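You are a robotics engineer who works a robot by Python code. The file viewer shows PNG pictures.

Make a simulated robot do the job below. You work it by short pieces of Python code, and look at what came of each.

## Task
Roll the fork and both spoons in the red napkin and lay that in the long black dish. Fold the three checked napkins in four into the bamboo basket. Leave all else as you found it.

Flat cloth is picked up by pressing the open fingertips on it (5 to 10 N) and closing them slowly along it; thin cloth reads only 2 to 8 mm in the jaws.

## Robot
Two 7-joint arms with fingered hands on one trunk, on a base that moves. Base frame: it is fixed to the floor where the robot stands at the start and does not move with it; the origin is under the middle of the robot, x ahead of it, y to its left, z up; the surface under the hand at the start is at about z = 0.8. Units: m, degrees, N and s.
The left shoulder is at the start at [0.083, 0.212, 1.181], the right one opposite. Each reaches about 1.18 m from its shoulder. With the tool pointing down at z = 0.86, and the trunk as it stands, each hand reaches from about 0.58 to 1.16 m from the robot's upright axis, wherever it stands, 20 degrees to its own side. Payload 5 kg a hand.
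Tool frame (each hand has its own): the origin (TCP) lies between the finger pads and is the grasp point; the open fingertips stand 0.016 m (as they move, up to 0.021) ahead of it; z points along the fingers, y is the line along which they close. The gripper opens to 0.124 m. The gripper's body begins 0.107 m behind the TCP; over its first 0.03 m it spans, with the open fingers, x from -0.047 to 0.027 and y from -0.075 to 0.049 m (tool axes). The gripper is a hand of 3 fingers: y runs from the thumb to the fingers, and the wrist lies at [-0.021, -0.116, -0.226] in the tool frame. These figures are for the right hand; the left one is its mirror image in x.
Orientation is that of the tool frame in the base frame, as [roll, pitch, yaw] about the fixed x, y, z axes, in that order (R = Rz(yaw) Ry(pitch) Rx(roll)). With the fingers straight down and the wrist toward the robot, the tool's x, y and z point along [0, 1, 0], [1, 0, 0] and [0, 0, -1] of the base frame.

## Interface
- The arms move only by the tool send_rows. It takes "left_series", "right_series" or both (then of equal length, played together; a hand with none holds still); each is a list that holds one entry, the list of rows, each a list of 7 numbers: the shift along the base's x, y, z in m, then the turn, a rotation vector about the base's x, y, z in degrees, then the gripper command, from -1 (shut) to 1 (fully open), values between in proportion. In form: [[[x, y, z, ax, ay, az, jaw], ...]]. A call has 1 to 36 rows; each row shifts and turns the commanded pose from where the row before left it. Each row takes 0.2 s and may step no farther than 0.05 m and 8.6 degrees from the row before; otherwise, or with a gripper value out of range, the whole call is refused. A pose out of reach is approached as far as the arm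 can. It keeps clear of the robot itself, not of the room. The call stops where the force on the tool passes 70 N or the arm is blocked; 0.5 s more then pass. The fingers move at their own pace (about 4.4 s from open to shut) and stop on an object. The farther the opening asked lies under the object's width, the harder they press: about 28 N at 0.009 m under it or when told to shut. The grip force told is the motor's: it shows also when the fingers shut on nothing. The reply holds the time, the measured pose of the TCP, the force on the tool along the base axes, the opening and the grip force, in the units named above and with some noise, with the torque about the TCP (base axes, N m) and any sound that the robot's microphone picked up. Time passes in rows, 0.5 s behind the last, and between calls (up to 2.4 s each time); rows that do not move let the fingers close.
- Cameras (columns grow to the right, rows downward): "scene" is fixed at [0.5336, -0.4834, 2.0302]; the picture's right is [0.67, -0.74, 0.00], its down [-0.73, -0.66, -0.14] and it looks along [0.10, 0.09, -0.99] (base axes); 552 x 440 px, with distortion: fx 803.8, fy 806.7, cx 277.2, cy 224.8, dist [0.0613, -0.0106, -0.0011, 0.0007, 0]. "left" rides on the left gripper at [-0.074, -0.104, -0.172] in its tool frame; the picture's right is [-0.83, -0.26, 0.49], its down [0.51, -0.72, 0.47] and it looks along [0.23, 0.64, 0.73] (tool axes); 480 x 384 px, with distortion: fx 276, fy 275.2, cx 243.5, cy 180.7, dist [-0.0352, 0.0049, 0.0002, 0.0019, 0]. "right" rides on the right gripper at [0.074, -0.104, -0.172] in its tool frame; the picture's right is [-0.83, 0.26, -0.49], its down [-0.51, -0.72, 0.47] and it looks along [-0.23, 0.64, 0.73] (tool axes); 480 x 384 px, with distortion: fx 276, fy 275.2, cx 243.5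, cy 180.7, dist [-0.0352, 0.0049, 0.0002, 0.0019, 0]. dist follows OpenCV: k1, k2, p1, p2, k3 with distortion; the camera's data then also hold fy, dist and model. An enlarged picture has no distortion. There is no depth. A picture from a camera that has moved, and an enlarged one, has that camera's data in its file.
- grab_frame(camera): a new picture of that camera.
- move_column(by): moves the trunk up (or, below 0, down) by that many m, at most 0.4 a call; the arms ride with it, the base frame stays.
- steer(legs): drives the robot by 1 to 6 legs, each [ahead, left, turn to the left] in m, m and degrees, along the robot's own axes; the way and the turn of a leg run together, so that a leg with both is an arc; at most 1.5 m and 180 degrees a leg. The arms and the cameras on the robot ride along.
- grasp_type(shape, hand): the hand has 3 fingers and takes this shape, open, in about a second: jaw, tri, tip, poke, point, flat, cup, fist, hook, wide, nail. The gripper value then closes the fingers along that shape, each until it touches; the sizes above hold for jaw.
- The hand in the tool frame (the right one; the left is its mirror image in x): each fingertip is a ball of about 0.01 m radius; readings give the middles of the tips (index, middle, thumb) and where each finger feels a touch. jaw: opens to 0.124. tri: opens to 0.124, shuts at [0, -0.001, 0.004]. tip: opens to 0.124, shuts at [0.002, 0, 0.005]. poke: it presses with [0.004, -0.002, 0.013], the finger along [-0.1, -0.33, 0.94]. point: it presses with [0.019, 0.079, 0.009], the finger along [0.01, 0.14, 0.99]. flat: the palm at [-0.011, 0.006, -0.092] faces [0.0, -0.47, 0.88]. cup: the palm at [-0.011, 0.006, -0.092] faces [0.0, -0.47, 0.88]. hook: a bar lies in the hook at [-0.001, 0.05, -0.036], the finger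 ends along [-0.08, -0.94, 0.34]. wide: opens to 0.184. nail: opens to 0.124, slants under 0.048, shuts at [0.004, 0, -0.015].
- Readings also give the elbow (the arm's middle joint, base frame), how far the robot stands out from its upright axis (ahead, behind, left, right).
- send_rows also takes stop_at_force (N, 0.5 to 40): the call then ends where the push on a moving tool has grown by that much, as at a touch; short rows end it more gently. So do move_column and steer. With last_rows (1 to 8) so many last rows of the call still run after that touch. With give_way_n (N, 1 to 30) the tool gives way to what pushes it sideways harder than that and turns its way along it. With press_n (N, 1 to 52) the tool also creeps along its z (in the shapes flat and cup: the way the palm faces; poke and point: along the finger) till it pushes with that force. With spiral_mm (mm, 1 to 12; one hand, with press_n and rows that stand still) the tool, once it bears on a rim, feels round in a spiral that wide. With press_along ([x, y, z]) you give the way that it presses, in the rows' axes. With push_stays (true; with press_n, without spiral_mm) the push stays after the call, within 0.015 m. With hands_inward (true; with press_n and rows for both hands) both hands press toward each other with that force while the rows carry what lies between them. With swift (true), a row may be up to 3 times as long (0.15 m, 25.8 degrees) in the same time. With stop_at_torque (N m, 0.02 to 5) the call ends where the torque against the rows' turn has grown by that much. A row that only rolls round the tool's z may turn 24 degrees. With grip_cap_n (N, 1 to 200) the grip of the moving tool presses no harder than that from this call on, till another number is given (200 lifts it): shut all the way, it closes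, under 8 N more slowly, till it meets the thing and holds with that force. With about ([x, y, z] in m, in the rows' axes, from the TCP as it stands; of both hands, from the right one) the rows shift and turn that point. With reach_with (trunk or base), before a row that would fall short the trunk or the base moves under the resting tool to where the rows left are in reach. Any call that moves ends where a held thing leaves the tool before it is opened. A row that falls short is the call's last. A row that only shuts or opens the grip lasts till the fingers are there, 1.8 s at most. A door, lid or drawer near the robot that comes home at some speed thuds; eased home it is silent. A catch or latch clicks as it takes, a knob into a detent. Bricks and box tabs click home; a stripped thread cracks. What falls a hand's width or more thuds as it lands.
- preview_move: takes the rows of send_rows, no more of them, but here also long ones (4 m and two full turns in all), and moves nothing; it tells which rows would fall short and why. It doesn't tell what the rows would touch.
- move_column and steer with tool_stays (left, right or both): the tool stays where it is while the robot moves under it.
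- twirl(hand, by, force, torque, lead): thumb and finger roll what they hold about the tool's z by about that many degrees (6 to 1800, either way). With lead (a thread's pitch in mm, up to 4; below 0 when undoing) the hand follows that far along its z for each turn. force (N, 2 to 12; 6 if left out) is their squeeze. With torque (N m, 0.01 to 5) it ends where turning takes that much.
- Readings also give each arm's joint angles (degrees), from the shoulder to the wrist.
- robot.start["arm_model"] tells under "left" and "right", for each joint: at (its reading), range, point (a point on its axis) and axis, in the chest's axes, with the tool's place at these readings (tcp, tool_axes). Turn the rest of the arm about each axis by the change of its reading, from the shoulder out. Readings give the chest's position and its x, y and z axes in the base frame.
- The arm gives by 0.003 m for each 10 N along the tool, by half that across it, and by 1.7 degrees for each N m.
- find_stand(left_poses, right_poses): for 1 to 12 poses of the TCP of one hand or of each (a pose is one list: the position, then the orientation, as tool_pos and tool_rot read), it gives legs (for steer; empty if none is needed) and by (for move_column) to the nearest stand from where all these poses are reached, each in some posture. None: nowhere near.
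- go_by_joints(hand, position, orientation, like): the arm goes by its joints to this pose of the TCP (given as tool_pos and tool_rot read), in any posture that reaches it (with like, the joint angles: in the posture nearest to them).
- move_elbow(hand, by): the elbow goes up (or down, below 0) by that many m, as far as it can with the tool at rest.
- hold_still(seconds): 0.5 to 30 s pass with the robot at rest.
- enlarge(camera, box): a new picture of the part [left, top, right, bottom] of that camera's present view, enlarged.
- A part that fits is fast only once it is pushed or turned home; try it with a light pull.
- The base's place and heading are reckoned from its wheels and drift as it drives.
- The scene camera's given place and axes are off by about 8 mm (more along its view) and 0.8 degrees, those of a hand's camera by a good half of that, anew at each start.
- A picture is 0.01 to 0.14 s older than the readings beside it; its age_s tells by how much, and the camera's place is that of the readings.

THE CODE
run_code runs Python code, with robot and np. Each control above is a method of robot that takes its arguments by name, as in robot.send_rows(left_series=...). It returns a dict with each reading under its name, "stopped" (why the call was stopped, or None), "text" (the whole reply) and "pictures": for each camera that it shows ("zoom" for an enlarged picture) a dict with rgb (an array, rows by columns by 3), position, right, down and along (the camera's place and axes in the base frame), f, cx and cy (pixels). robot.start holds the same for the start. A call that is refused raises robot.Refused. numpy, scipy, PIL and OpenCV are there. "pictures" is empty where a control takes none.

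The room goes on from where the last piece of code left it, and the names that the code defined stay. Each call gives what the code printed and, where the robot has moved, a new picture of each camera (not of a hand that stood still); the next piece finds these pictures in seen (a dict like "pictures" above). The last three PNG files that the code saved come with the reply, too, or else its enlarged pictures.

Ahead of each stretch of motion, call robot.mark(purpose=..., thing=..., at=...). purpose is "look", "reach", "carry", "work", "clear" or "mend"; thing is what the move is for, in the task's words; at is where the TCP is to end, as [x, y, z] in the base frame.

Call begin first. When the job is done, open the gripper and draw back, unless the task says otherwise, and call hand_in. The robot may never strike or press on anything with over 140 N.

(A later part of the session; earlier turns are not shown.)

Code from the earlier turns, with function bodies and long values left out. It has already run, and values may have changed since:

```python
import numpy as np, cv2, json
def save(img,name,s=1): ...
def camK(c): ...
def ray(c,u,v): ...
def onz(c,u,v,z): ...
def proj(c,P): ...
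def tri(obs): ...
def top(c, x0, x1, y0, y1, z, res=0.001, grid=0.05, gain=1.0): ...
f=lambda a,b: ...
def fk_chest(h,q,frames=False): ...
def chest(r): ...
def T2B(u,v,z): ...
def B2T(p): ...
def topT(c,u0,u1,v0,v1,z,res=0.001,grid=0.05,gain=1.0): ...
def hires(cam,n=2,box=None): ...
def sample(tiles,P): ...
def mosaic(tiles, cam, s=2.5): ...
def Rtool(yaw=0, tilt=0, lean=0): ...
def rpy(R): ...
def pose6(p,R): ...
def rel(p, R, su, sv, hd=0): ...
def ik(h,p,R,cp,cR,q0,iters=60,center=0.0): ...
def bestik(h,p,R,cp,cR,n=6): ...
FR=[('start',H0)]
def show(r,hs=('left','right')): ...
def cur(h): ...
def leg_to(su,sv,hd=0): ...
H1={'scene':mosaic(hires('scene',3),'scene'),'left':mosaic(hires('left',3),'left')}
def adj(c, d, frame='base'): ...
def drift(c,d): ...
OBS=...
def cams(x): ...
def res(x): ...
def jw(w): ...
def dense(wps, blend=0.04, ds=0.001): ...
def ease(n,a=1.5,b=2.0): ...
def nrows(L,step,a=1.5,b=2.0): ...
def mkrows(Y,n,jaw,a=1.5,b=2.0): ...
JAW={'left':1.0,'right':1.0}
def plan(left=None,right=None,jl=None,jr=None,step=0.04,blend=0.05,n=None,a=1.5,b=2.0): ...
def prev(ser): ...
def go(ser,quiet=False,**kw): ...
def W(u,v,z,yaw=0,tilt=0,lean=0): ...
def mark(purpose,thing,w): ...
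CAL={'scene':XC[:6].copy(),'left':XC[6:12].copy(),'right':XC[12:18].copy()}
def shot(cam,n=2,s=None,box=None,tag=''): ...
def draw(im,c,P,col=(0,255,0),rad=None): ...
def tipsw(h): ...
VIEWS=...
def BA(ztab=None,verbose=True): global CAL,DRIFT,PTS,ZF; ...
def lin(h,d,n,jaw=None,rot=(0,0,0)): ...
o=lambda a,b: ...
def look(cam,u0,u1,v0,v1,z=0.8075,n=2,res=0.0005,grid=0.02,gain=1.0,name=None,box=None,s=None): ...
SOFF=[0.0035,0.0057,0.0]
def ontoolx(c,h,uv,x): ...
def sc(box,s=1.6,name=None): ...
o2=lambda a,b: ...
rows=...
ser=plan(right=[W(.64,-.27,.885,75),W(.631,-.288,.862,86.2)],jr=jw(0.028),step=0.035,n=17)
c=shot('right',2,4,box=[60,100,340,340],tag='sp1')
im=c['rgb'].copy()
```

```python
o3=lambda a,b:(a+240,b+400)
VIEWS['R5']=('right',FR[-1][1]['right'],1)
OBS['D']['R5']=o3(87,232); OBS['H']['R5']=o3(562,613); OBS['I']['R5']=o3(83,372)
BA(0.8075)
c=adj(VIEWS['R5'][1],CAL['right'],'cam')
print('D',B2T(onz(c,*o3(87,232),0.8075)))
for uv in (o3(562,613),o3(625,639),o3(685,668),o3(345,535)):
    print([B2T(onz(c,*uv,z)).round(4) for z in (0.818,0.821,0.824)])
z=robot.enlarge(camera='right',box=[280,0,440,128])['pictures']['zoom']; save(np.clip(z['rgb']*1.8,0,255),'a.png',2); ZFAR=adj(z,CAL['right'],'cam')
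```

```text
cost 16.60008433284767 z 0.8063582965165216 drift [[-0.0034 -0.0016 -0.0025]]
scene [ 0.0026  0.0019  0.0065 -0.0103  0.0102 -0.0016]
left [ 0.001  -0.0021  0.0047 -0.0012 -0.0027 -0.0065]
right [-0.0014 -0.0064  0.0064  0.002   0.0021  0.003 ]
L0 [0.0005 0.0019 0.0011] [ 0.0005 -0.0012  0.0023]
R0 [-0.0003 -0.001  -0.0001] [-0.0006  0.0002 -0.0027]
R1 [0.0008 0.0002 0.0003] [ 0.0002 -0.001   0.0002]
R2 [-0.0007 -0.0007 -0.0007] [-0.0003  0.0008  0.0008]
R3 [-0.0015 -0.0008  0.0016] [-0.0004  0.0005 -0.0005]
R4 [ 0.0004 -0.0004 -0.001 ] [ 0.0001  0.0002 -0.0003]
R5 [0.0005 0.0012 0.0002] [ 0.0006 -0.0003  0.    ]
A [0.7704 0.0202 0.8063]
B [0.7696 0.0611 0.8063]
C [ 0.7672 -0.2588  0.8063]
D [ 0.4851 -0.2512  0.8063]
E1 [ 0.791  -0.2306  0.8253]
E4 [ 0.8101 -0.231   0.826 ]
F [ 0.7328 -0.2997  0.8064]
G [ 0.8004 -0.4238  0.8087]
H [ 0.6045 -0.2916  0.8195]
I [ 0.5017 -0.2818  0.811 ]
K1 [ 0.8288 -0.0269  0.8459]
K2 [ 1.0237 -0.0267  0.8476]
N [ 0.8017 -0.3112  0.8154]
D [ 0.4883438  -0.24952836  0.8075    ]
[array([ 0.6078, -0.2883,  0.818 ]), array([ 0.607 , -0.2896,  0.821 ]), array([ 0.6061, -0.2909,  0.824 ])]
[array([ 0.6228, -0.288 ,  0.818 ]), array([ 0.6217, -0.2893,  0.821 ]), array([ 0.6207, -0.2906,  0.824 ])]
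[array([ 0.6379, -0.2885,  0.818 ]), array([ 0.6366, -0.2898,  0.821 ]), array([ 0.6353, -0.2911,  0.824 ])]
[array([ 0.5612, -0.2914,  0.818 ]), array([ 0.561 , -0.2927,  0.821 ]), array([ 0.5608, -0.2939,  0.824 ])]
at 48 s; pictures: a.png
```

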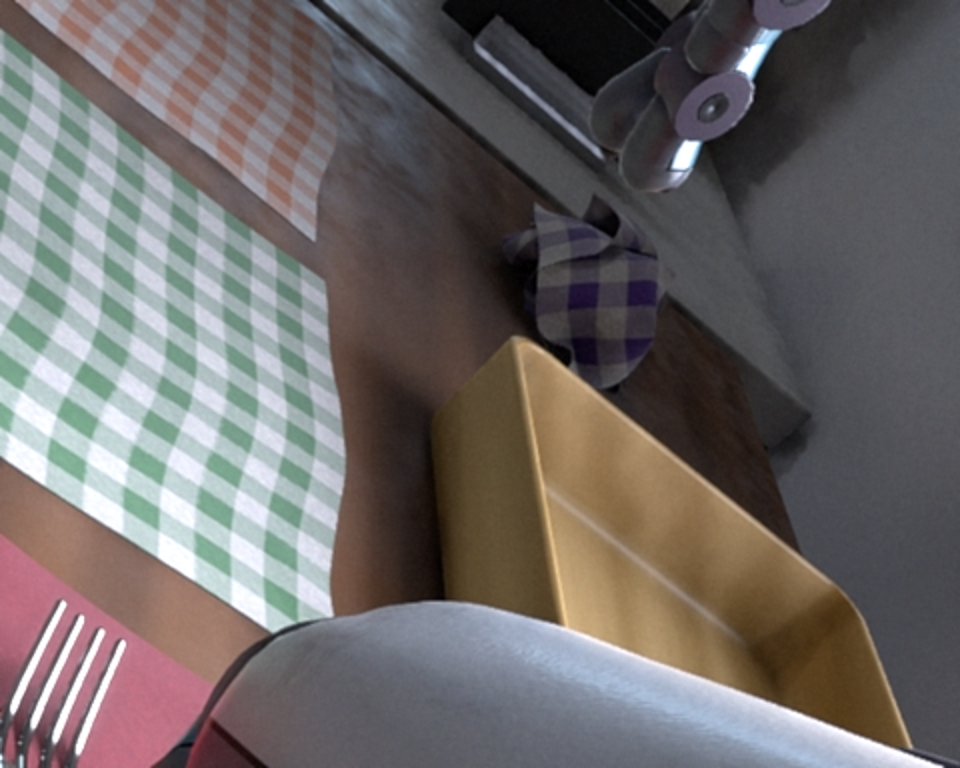

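```python
ser=plan(right=[W(.6305,-.2897,.830,86.5)],jr=jw(0.022),n=4,step=0.03,a=0,b=0)
ser['right_series'][0]+=lin('right',(0,0,-0.013),6,jw(0.022))
r=go(ser,stop_at_force=2)
print([B2T(t).round(4) for t in tipsw('right')])
if r['stopped'] and cur('right')[0][2]<0.8245:
    r=go({'right_series':[lin('right',(0,0,0),5,-1.0)]},press_n=1.5,grip_cap_n=8)
    print(r['right_fingertips'])
c=shot('right',2,4,box=[60,100,340,340],tag='sp1b'); save(c['rgb'][400:1360,240:1360],'a.png')
```

```text
t 50.8 stopped: stopped in row 10 (right hand): the force on the tool changed by as much as was asked; the commanded pose now lies on the row's line, as far along as the tool got base [-0.1589, -0.0923, -19.3] chest [-0.0967, -0.1117, 1.1922]
  right T [ 0.6302 -0.2894  0.82  ] yaw 86.7 z [-0.01 -0.   -1.  ] F [-0.3  0.1  0.6] w 0.0205 gf 0.0 q [ 88  43 -57  91  94 -74 -50] el [ 0.28 -0.65  1.  ]
  | right_touch: [[0.0136, 0.0211, 0.0176], -, -]
  | right joints allow a turn about the tool's z of: [200.0, -140.0]
  | stopped in row 10 (right hand): the force on the tool changed by as much as was asked; the commanded pose now lies on the row's line, as far along as the tool got
  wall 2 s
[array([ 0.6234, -0.269 ,  0.8149]), array([ 0.6463, -0.2689,  0.8146]), array([ 0.6292, -0.3107,  0.8163])]
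t 53.9 stopped: None base [-0.1589, -0.0923, -19.3] chest [-0.0967, -0.1117, 1.1922]
  right T [ 0.6301 -0.2894  0.8184] yaw 86.7 z [-0.01 -0.   -1.  ] F [-0.   0.1  2.7] w 0.0019 gf 8.6 q [ 88  43 -57  90  94 -74 -50] el [ 0.28 -0.65  1.  ]
  | right joints allow a turn about the tool's z of: [200.0, -140.0]
  wall 3 s
[[0.009, 0.0063, 0.0048], [-0.0154, 0.0083, 0.0037], [-0.0002, -0.0083, 0.0021]]
at 54 s; pictures: scene, right, a.png
```

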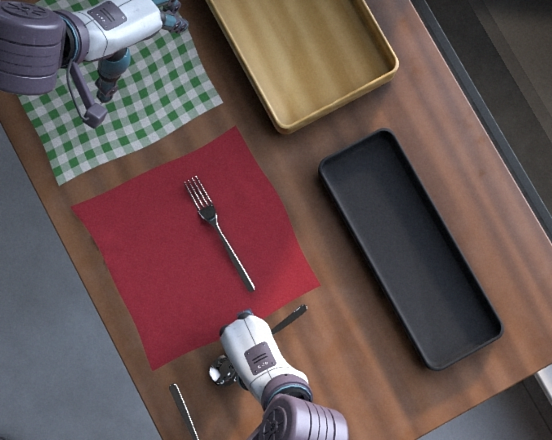

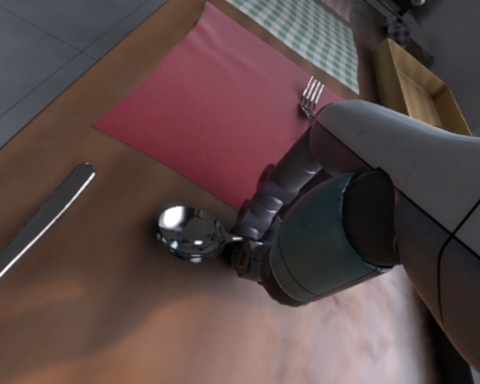

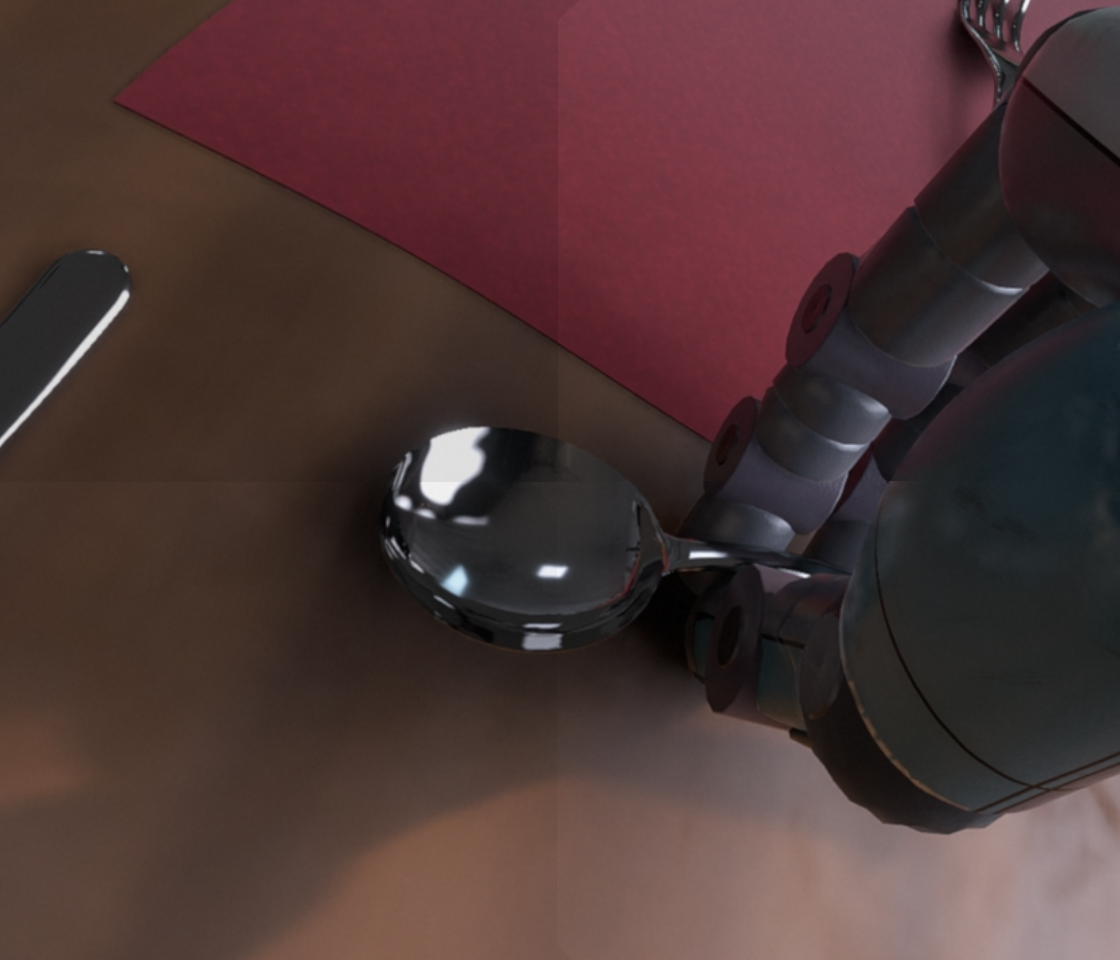

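```python
zs=sc([180,280,340,410],2,'a.png')
z=robot.enlarge(camera='right',box=[200,195,290,270])['pictures']['zoom']; z=adj(z,CAL['right'],'cam'); im=np.clip(z['rgb']*2.5,0,255).astype(np.uint8).copy()
for t in tipsw('right'): draw(im,z,t,rad=0.01)
save(im,'b.png',2)
```

```text
at 54 s; pictures: a.png, b.png
```

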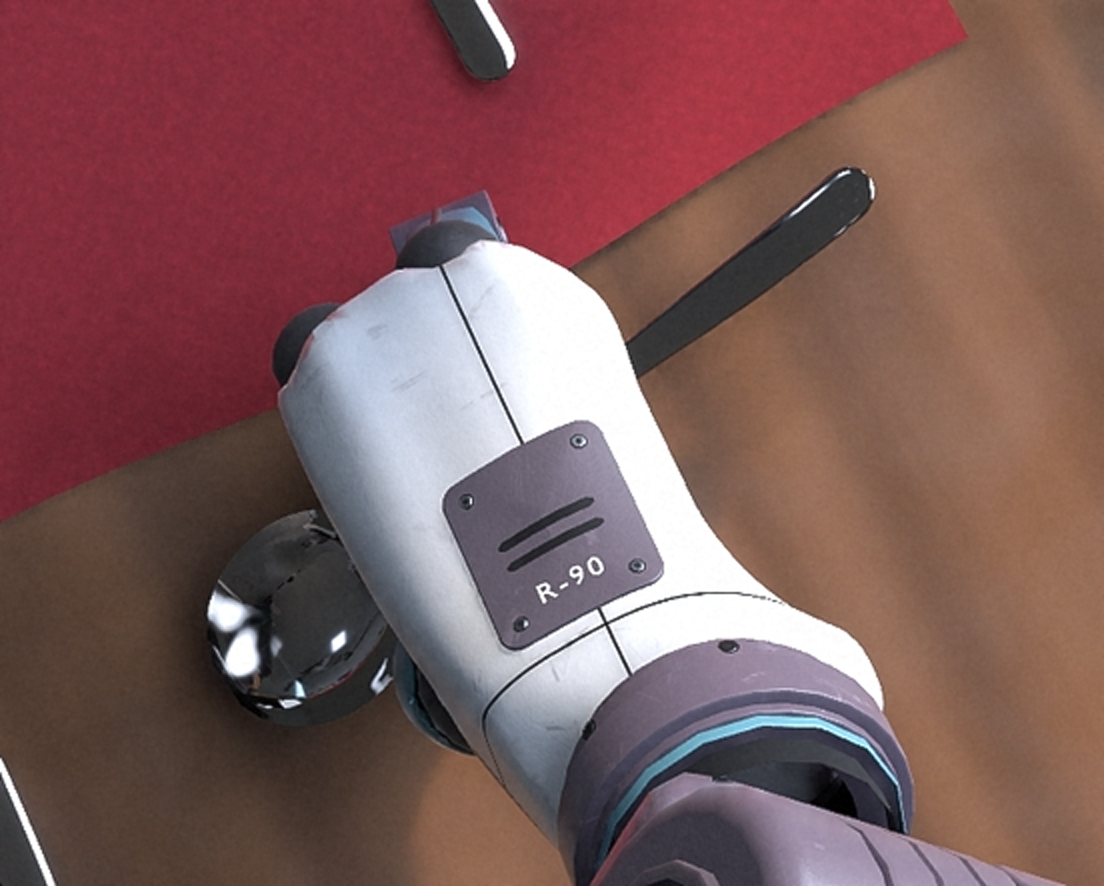

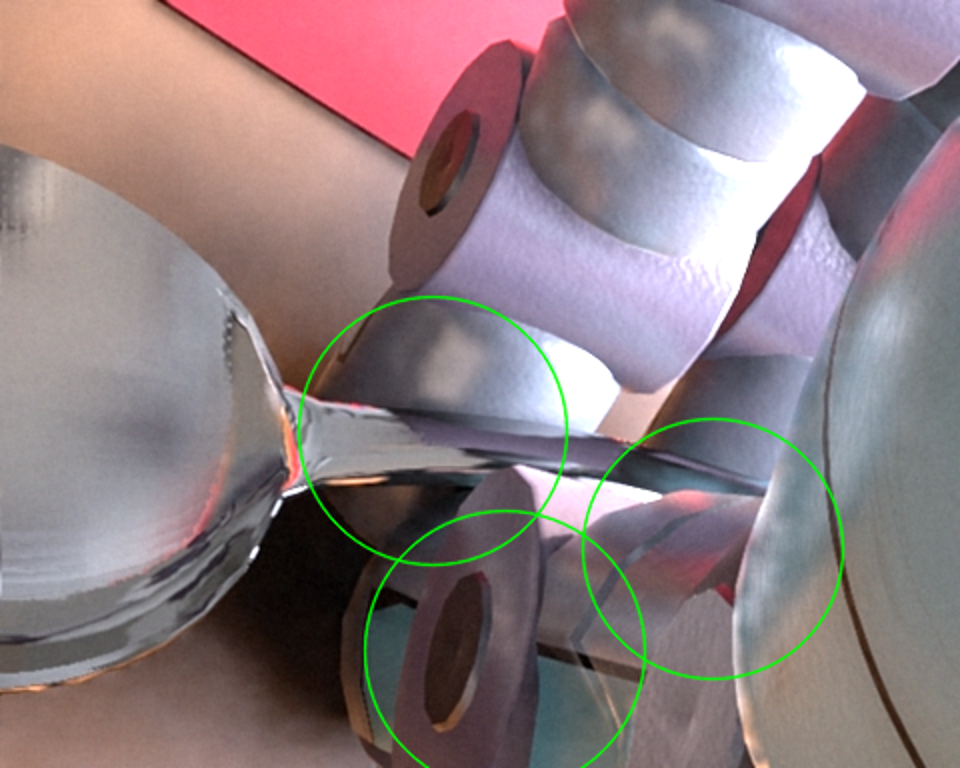

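```python
mark('mend','round spoon',W(.633,-.289,.81))
rows=lin('right',(0,0,0.002),4,jw(0.028))+lin('right',(0,0,0.028),3,jw(0.04))
r=go({'right_series':[rows]})
r=show(robot.grasp_type(shape='nail',hand='right'),['right']); JAW['right']=1.0
c=shot('right',2,4,box=[60,100,340,340],tag='sp1c'); save(c['rgb'][400:1360,240:1360],'a.png')
zs=sc([180,280,340,410],2,'b.png')
```

```text
t 56.8 stopped: None base [-0.1589, -0.0923, -19.3] chest [-0.0967, -0.1117, 1.1922]
  right T [ 0.6301 -0.2895  0.8479] yaw 86.7 z [-0.01 -0.   -1.  ] F [-0.2  0.2  0. ] w 0.0387 gf 0.1 q [ 89  44 -56  92  95 -76 -48] el [ 0.29 -0.66  1.  ]
  | right joints allow a turn about the tool's z of: [200.0, -140.0]
  wall 4 s
t 57.7 stopped: None base [-0.1589, -0.0923, -19.3] chest [-0.0966, -0.1117, 1.1922]
  right T [ 0.6303 -0.2895  0.8478] yaw 86.7 z [-0.01 -0.   -1.  ] F [-0.1  0.2 -0.1] w 0.1152 gf 0.1 q [ 89  44 -56  92  95 -76 -48] el [ 0.29 -0.66  1.  ]
at 61 s; pictures: scene, right, a.png, b.png
```

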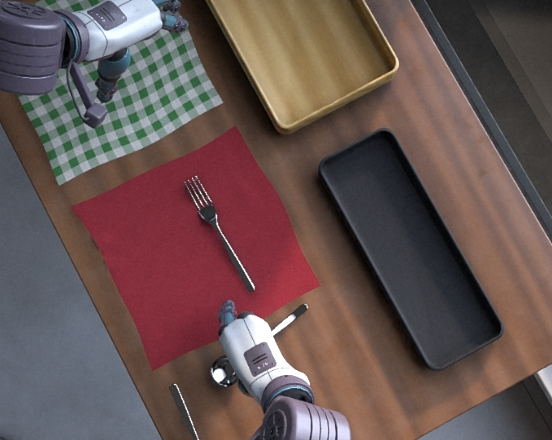

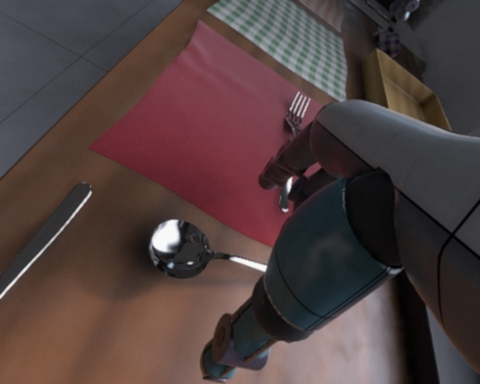

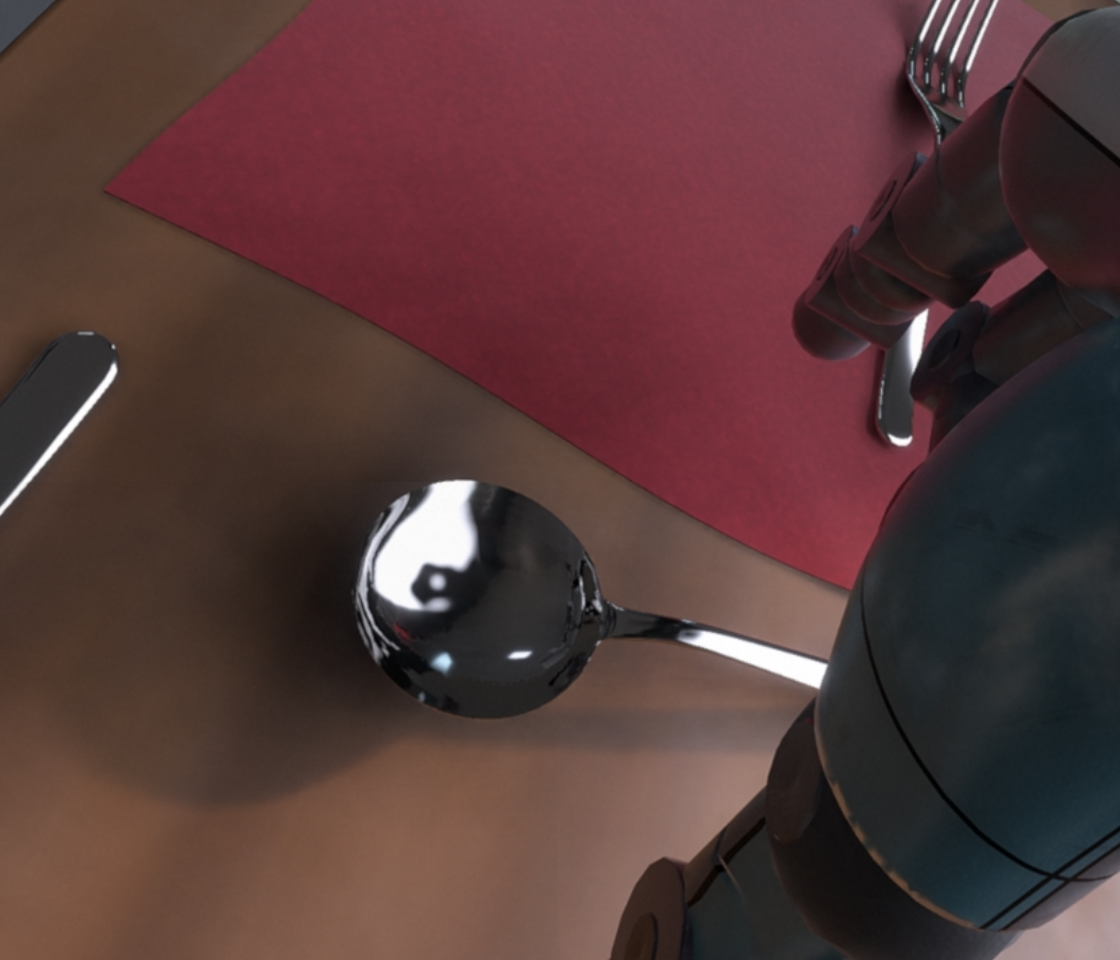

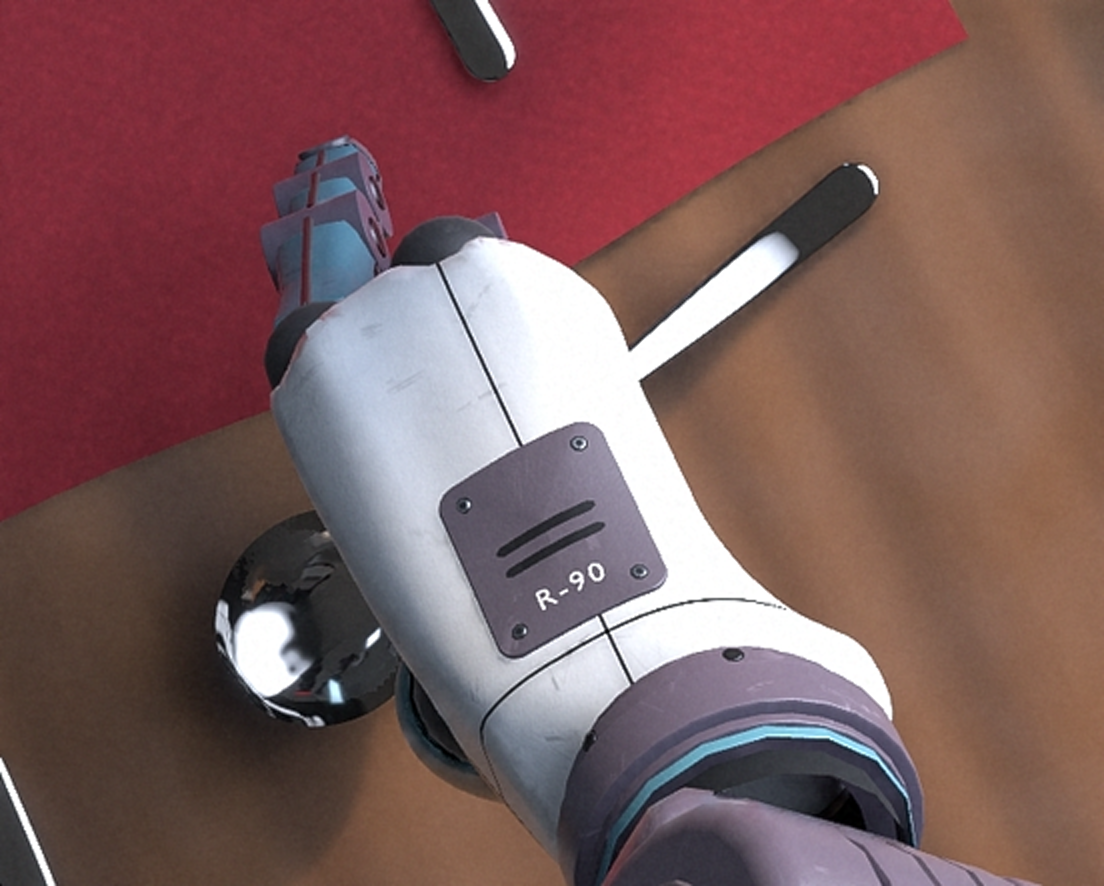

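```python
b=B2T(onz(zs,318,618,0.82)); e=B2T(onz(zs,868,172,0.809)); ang=np.degrees(np.arctan2(e[1]-b[1],e[0]-b[0])); print(b,e,ang)
for uv in (o3(605,620),o3(700,637),o3(820,673)):
    print([B2T(onz(c,*uv,z)).round(4) for z in (0.815,0.818,0.821)])
print('D',B2T(onz(c,*o3(105,191),0.8045)),B2T(onz(c,*o3(105,191),0.8075)))
```

```text
[ 0.58588463 -0.29596127  0.82      ] [ 0.73633806 -0.26845182  0.809     ] 10.361708955627593
[array([ 0.6126, -0.2928,  0.815 ]), array([ 0.6117, -0.2941,  0.818 ]), array([ 0.6107, -0.2954,  0.821 ])]
[array([ 0.6335, -0.2878,  0.815 ]), array([ 0.6322, -0.2892,  0.818 ]), array([ 0.631 , -0.2906,  0.821 ])]
[array([ 0.6628, -0.2841,  0.815 ]), array([ 0.6611, -0.2856,  0.818 ]), array([ 0.6594, -0.287 ,  0.821 ])]
D [ 0.48767001 -0.24772117  0.8045    ] [ 0.48853588 -0.24959919  0.8075    ]
at 61 s; pictures: none, as the robot has not moved
```

```python
def seq(h,parts,start=None):
    # parts: (waypoints, jaw, n or None, step) played one after another
    rows=[]; s=start or cur(h)
    for pt in parts:
        wps,j,n=pt[:3]; kw=pt[3] if len(pt)>3 else {}
        Y,Ln=dense([s]+list(wps),kw.get('blend',0.04)); a,b=kw.get('a',0),kw.get('b',0)
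        rows+=mkrows(Y,n or nrows(Ln,kw.get('step',0.035),a,b),j,a,b); s=wps[-1]
    return rows
rows=seq('right',[([W(.634,-.289,.836,99.5)],jw(0.018),15),([W(.634,-.289,.8068,99.5)],jw(0.018),6,dict(b=2))])
r=go({'right_series':[rows]},stop_at_force=2.5)
c=shot('right',2,4,box=[60,100,340,340],tag='sp1d'); im=c['rgb'].copy()
for t in tipsw('right'): draw(im,c,t,rad=0.01)
save(im[400:1360,240:1360],'a.png')
```

```text
t 67.9 stopped: None base [-0.1589, -0.0923, -19.3] chest [-0.0967, -0.1117, 1.1926]
  right T [ 0.6341 -0.2902  0.8065] yaw 99.2 z [ 0. -0. -1.] F [-0.2  0.2  0.2] w 0.0186 gf 0.0 q [ 89  40 -57  85  98 -80 -64] el [ 0.3  -0.63  0.99]
  | right joints allow a turn about the tool's z of: [210.0, -120.0]
  wall 5 s
at 68 s; pictures: scene, right, a.png
```

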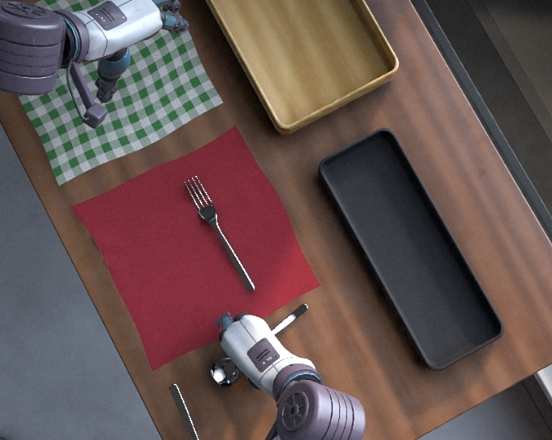

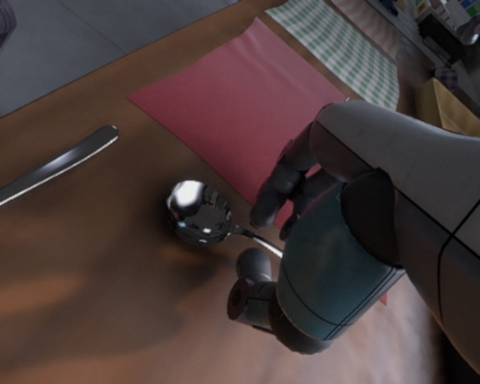

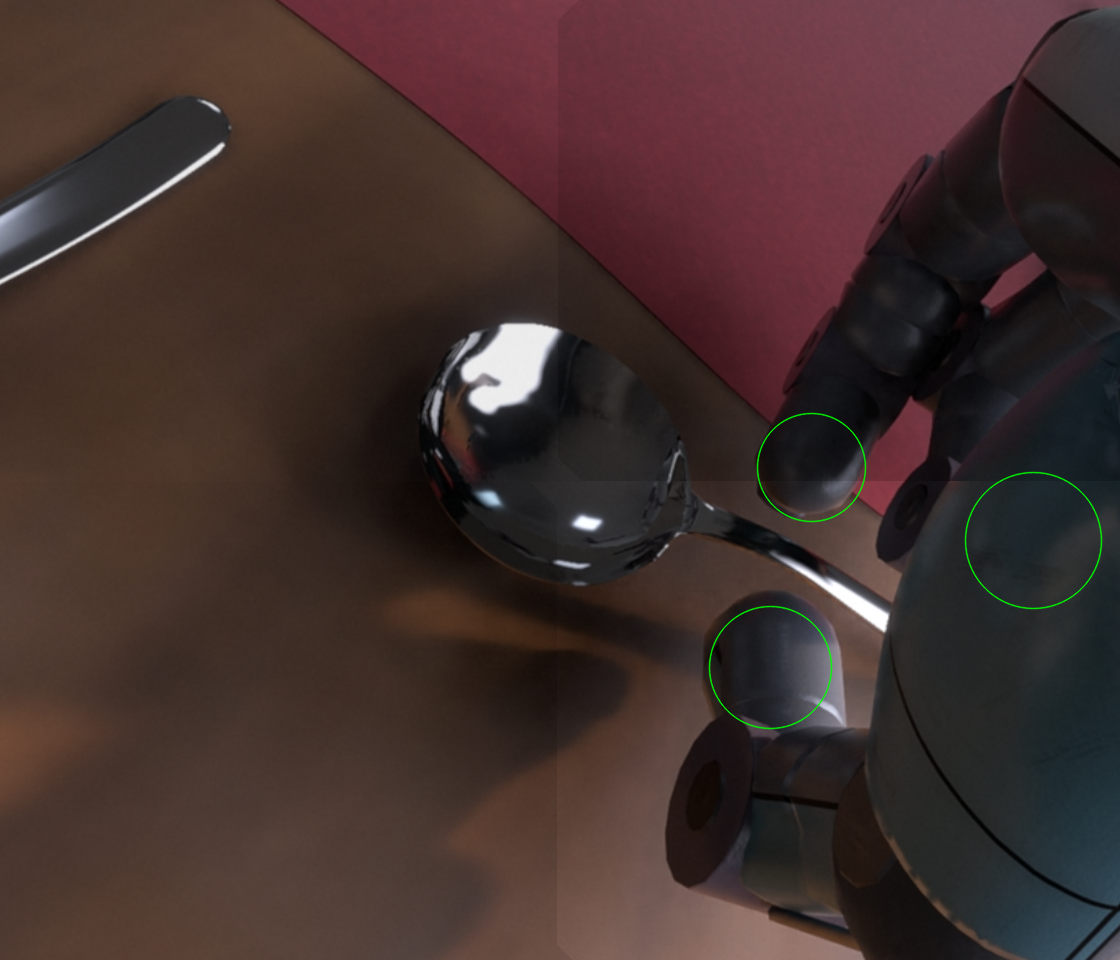

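```python
r=go({'right_series':[lin('right',(0,0.0007,-0.0018),1)+lin('right',(0,0,0),6,-1.0)]},grip_cap_n=6)
print(r['right_fingertips'])
mark('carry','round spoon',W(.672,-.1,.812))
r=go({'right_series':[lin('right',(0,0,0.032),4)]})
c=shot('right',2,4,box=[60,100,340,340],tag='sp1e'); save(c['rgb'][400:1360,240:1360],'a.png')
zs=sc([180,280,340,410],2,'b.png')
```

```text
t 70.3 stopped: None base [-0.1589, -0.0923, -19.3] chest [-0.0967, -0.1117, 1.1926]
  right T [ 0.6332 -0.2894  0.8055] yaw 99.3 z [-0.  0. -1.] F [-0.   0.1  0. ] w 0.0016 gf 6.2 q [ 88  40 -57  85  98 -80 -64] el [ 0.3  -0.63  0.99]
  | right_touch: [[0.0048, 0.0025, -0.0151], -, [0.0043, -0.0042, -0.0166]]
  | right joints allow a turn about the tool's z of: [210.0, -120.0]
  wall 4 s
[[0.0057, 0.0094, -0.0154], [-0.0127, -0.0038, -0.071], [0.0033, -0.0124, -0.0167]]
t 71.6 stopped: None base [-0.1589, -0.0923, -19.3] chest [-0.0968, -0.1117, 1.1926]
  right T [ 0.6338 -0.2895  0.837 ] yaw 99.2 z [ 0.  0. -1.] F [-0.1  0.2 -0.5] w 0.0016 gf 6.5 q [ 90  41 -56  86  98 -82 -62] el [ 0.3  -0.64  1.  ]
  | right_touch: [[0.0043, 0.0014, -0.0149], -, [0.004, -0.0041, -0.0161]]
  | right joints allow a turn about the tool's z of: [210.0, -120.0]
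  wall 2 s
at 72 s; pictures: scene, right, a.png, b.png
```

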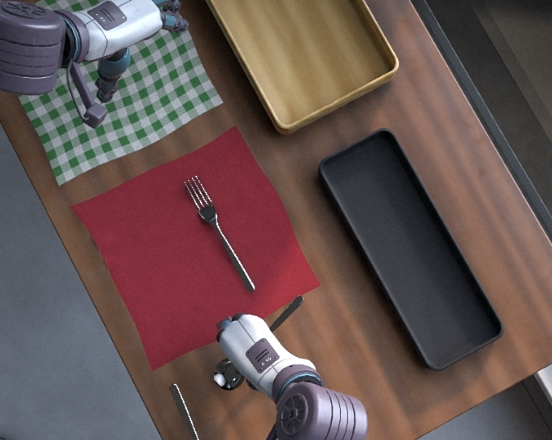

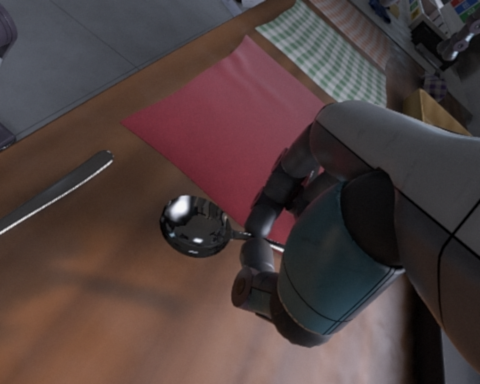

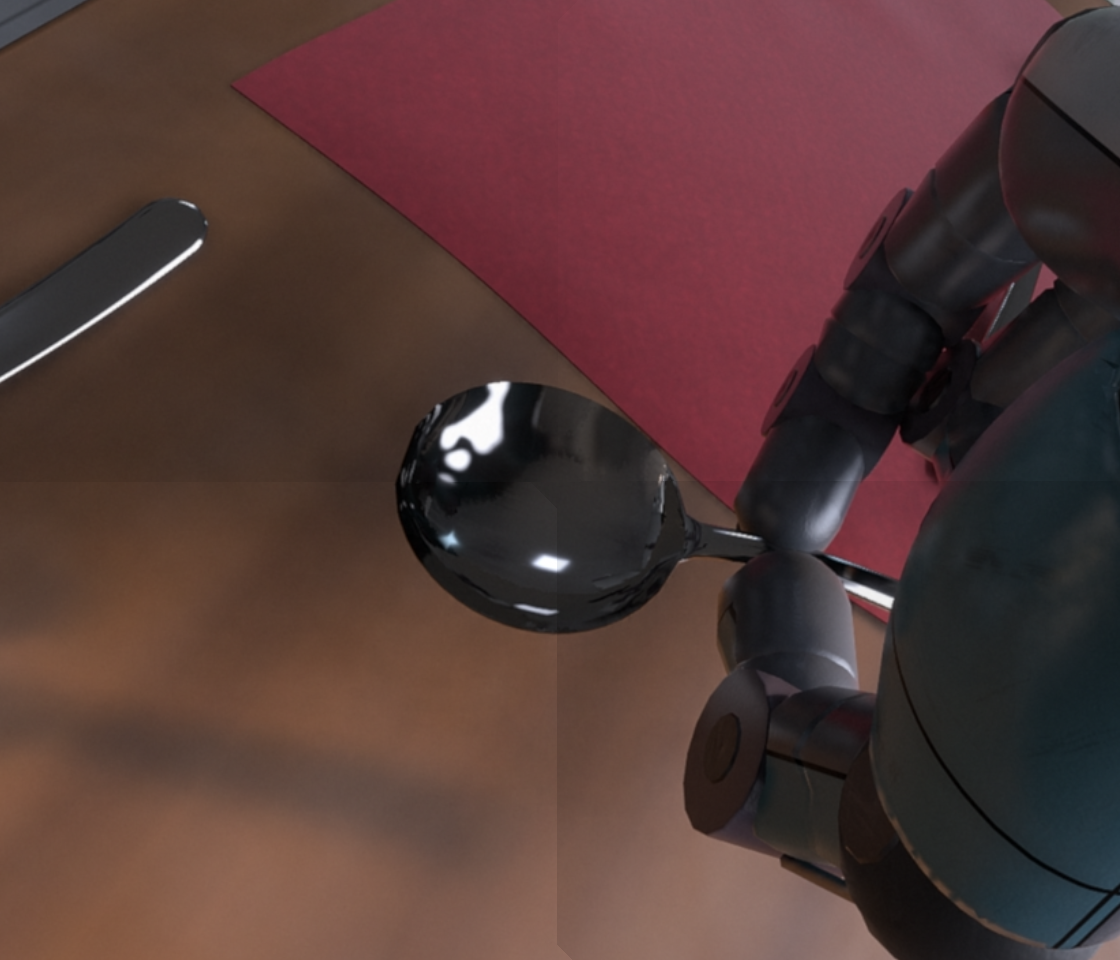

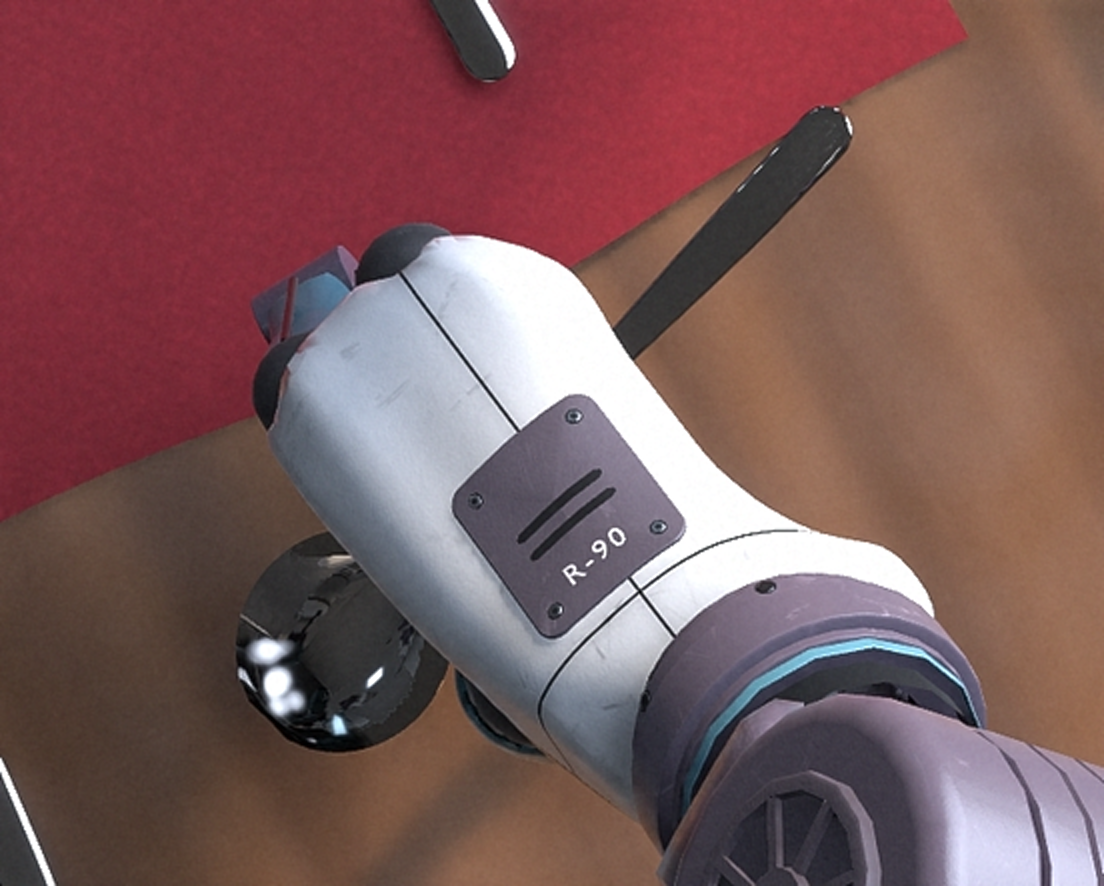

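```python
Xb,e=tri([(zs,342,642),(c,*o3(542,505))]); print('bowl',B2T(Xb).round(4),e)
p,R=cur('right'); pin=p+R@np.array([0.0042,-0.0014,-0.0155]); print('pinch',B2T(pin))
he=onz(zs,838,115,0.85); print('end',B2T(he)); d=B2T(he-Xb); ang=np.degrees(np.arctan2(d[1],d[0])); print(ang)
bl=R.T@(Xb-p); print('bowl in tool',bl)
# want handle to point along -v, its end 8 mm nearer than the fork's
yaw=99.2+(-90-2.5-ang); Rn=Rtool(yaw); tcp=T2B(.6725,-.054,0)-Rn@bl; t=B2T(tcp); print(yaw,t)
ser=plan(right=[W(.637,-.28,.862,95),W(t[0],t[1]-0.005,.862,yaw+3),W(t[0],t[1],.838,yaw)],step=0.028,a=3,b=3)
prev(ser)
r=go(ser)
c=shot('right',2,4,box=[60,100,340,340],tag='sp1f'); save(c['rgb'][400:1360,240:1360],'a.png')
zs=sc([140,150,310,310],2,'b.png')
```

```text
bowl [ 0.5897 -0.3026  0.8381] [0.00043341459077636676, 0.000433414590776425]
pinch [ 0.62989909 -0.29155505  0.85249265]
end [ 0.73425201 -0.25507901  0.85      ]
18.19720649141824
bowl in tool [ 0.04570344 -0.00587819 -0.00117184]
-11.49720649141824 [ 0.66915063 -0.09995802 -0.00117184]
preview [26] every row is in reach
right fingertips at the last pose, as now bent (base frame): [[0.609, -0.316, 0.853], [0.589, -0.326, 0.91], [0.589, -0.308, 0.855]]
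t 77.3 stopped: None base [-0.1589, -0.0923, -19.3] chest [-0.0967, -0.1118, 1.1925]
  right T [ 0.6694 -0.0998  0.8383] yaw -11.5 z [ 0. -0. -1.] F [-0.1  0.2 -0.3] w 0.0016 gf 5.5 q [ 89  20 -64 100  25 -97  72] el [ 0.36 -0.48  0.95]
  | right_touch: [[0.0049, 0.002, -0.015], -, [0.0036, -0.0039, -0.0159]]
  | right joints allow a turn about the tool's z of: [100.0, -230.0]
  wall 6 s
at 77 s; pictures: scene, right, a.png, b.png
```

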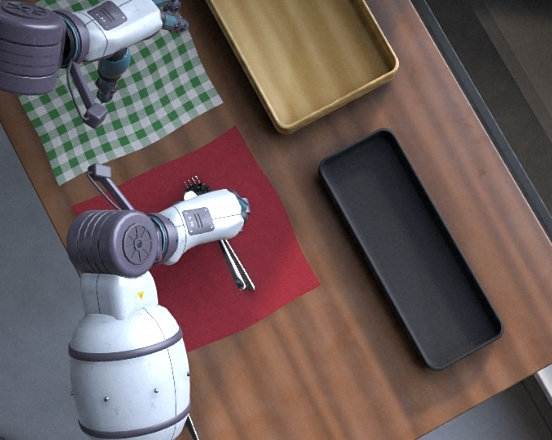

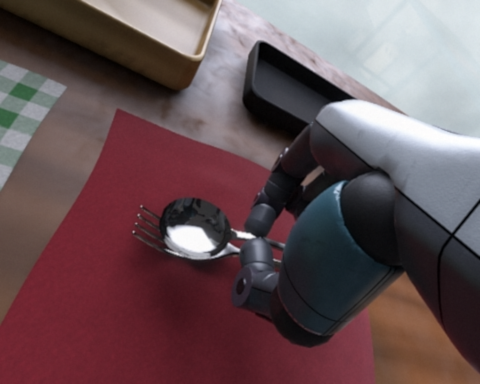

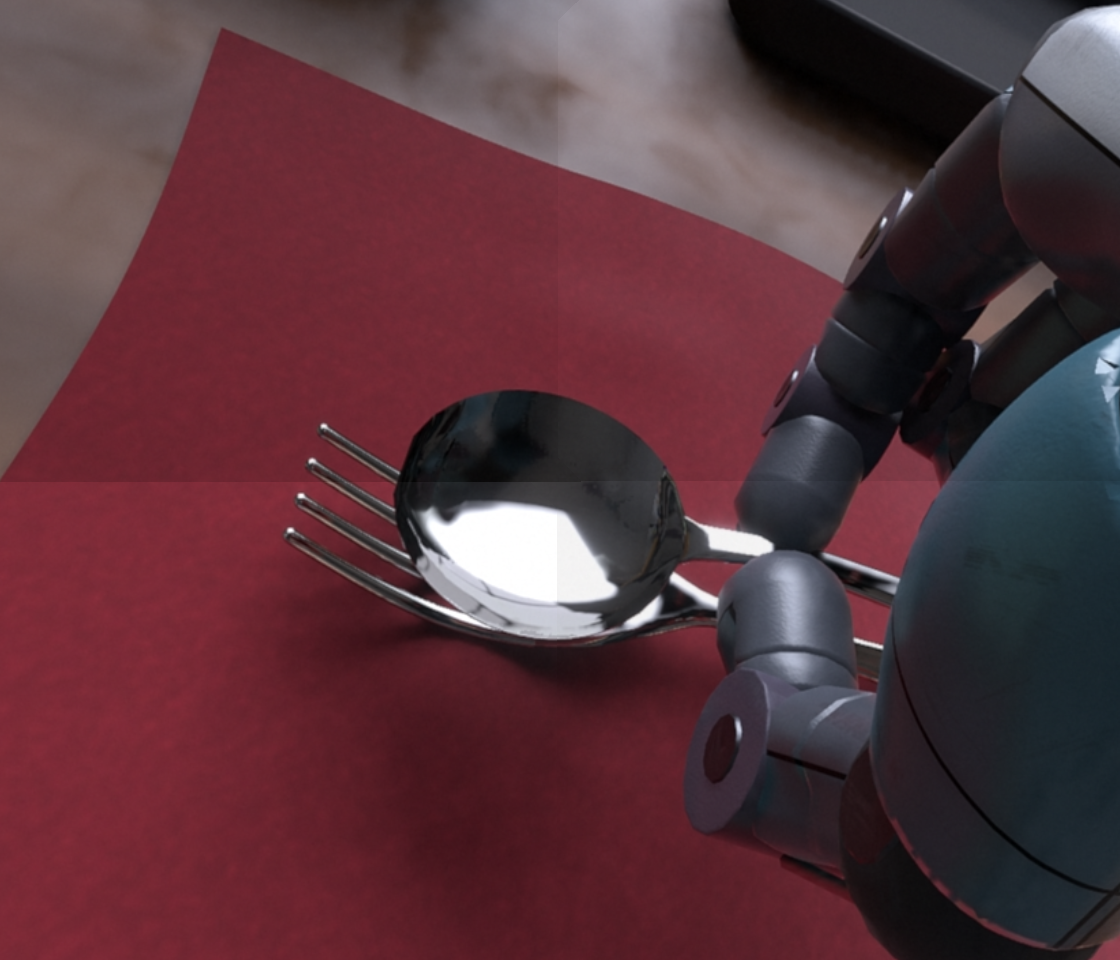

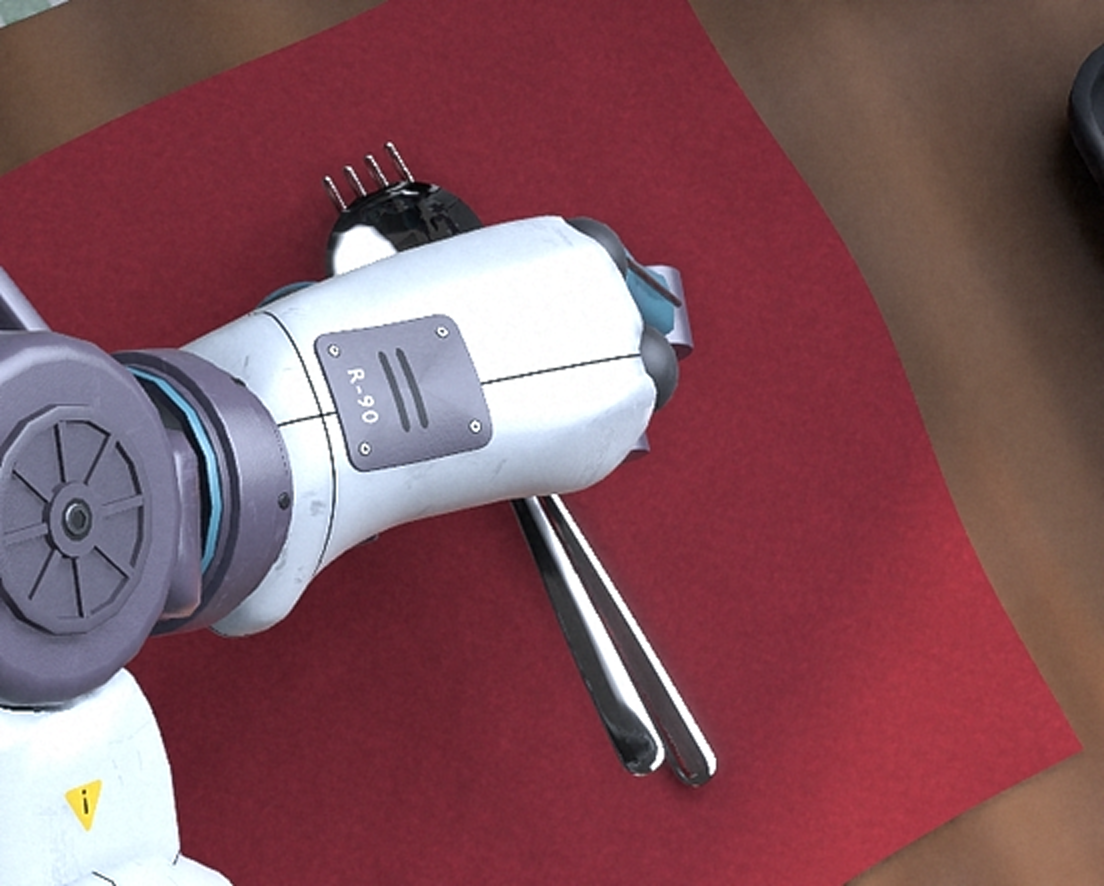

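```python
r=go({'right_series':[lin('right',(0,0,-0.0245),7)]},stop_at_force=2)
c1=adj(H1['right'],CAL['right'],'cam'); cS=adj(H1['scene'],CAL['scene'],'cam'); cS['position']=cS['position']+T2B(*SOFF)
save(np.concatenate([topT(cS,0.45,0.55,-0.5,-0.26,0.815,res=0.0002,grid=0.01),topT(c1,0.45,0.55,-0.5,-0.26,0.82,res=0.0002,grid=0.01)],0),'b.png')
for uv in ((303,487),(517,600),(410,550),(265,452),(200,415),(100,363),(10,325)):
    print(uv,[B2T(onz(c1,*uv,z)).round(4) for z in (0.815,0.82,0.825)])
c=shot('right',2,4,box=[60,100,340,340],tag='sp1g'); save(c['rgb'][400:1360,240:1360],'a.png')
```

```text
t 79.2 stopped: None base [-0.1589, -0.0923, -19.3] chest [-0.0966, -0.1117, 1.1925]
  right T [ 0.6698 -0.0996  0.8139] yaw -11.5 z [ 0. -0. -1.] F [-0.1  0.1 -0.1] w 0.0016 gf 6.3 q [ 88  20 -65  99  24 -95  72] el [ 0.36 -0.48  0.94]
  | right_touch: [[0.0041, 0.0025, -0.0151], -, [0.0042, -0.0043, -0.0168]]
  | right joints allow a turn about the tool's z of: [100.0, -230.0]
  wall 4 s
(303, 487) [array([ 0.4999, -0.4029,  0.815 ]), array([ 0.4961, -0.4055,  0.82  ]), array([ 0.4923, -0.4082,  0.825 ])]
(517, 600) [array([ 0.5037, -0.4638,  0.815 ]), array([ 0.4999, -0.4656,  0.82  ]), array([ 0.496 , -0.4674,  0.825 ])]
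(410, 550) [array([ 0.4998, -0.434 ,  0.815 ]), array([ 0.496 , -0.4362,  0.82  ]), array([ 0.4922, -0.4384,  0.825 ])]
(265, 452) [array([ 0.5038, -0.3893,  0.815 ]), array([ 0.4999, -0.3922,  0.82  ]), array([ 0.4961, -0.395 ,  0.825 ])]
(200, 415) [array([ 0.5035, -0.3714,  0.815 ]), array([ 0.4996, -0.3745,  0.82  ]), array([ 0.4958, -0.3776,  0.825 ])]
(100, 363) [array([ 0.5015, -0.3456,  0.815 ]), array([ 0.4977, -0.3491,  0.82  ]), array([ 0.4939, -0.3525,  0.825 ])]
(10, 325) [array([ 0.4973, -0.3253,  0.815 ]), array([ 0.4935, -0.329 ,  0.82  ]), array([ 0.4898, -0.3328,  0.825 ])]
at 79 s; pictures: scene, right, b.png, a.png
```

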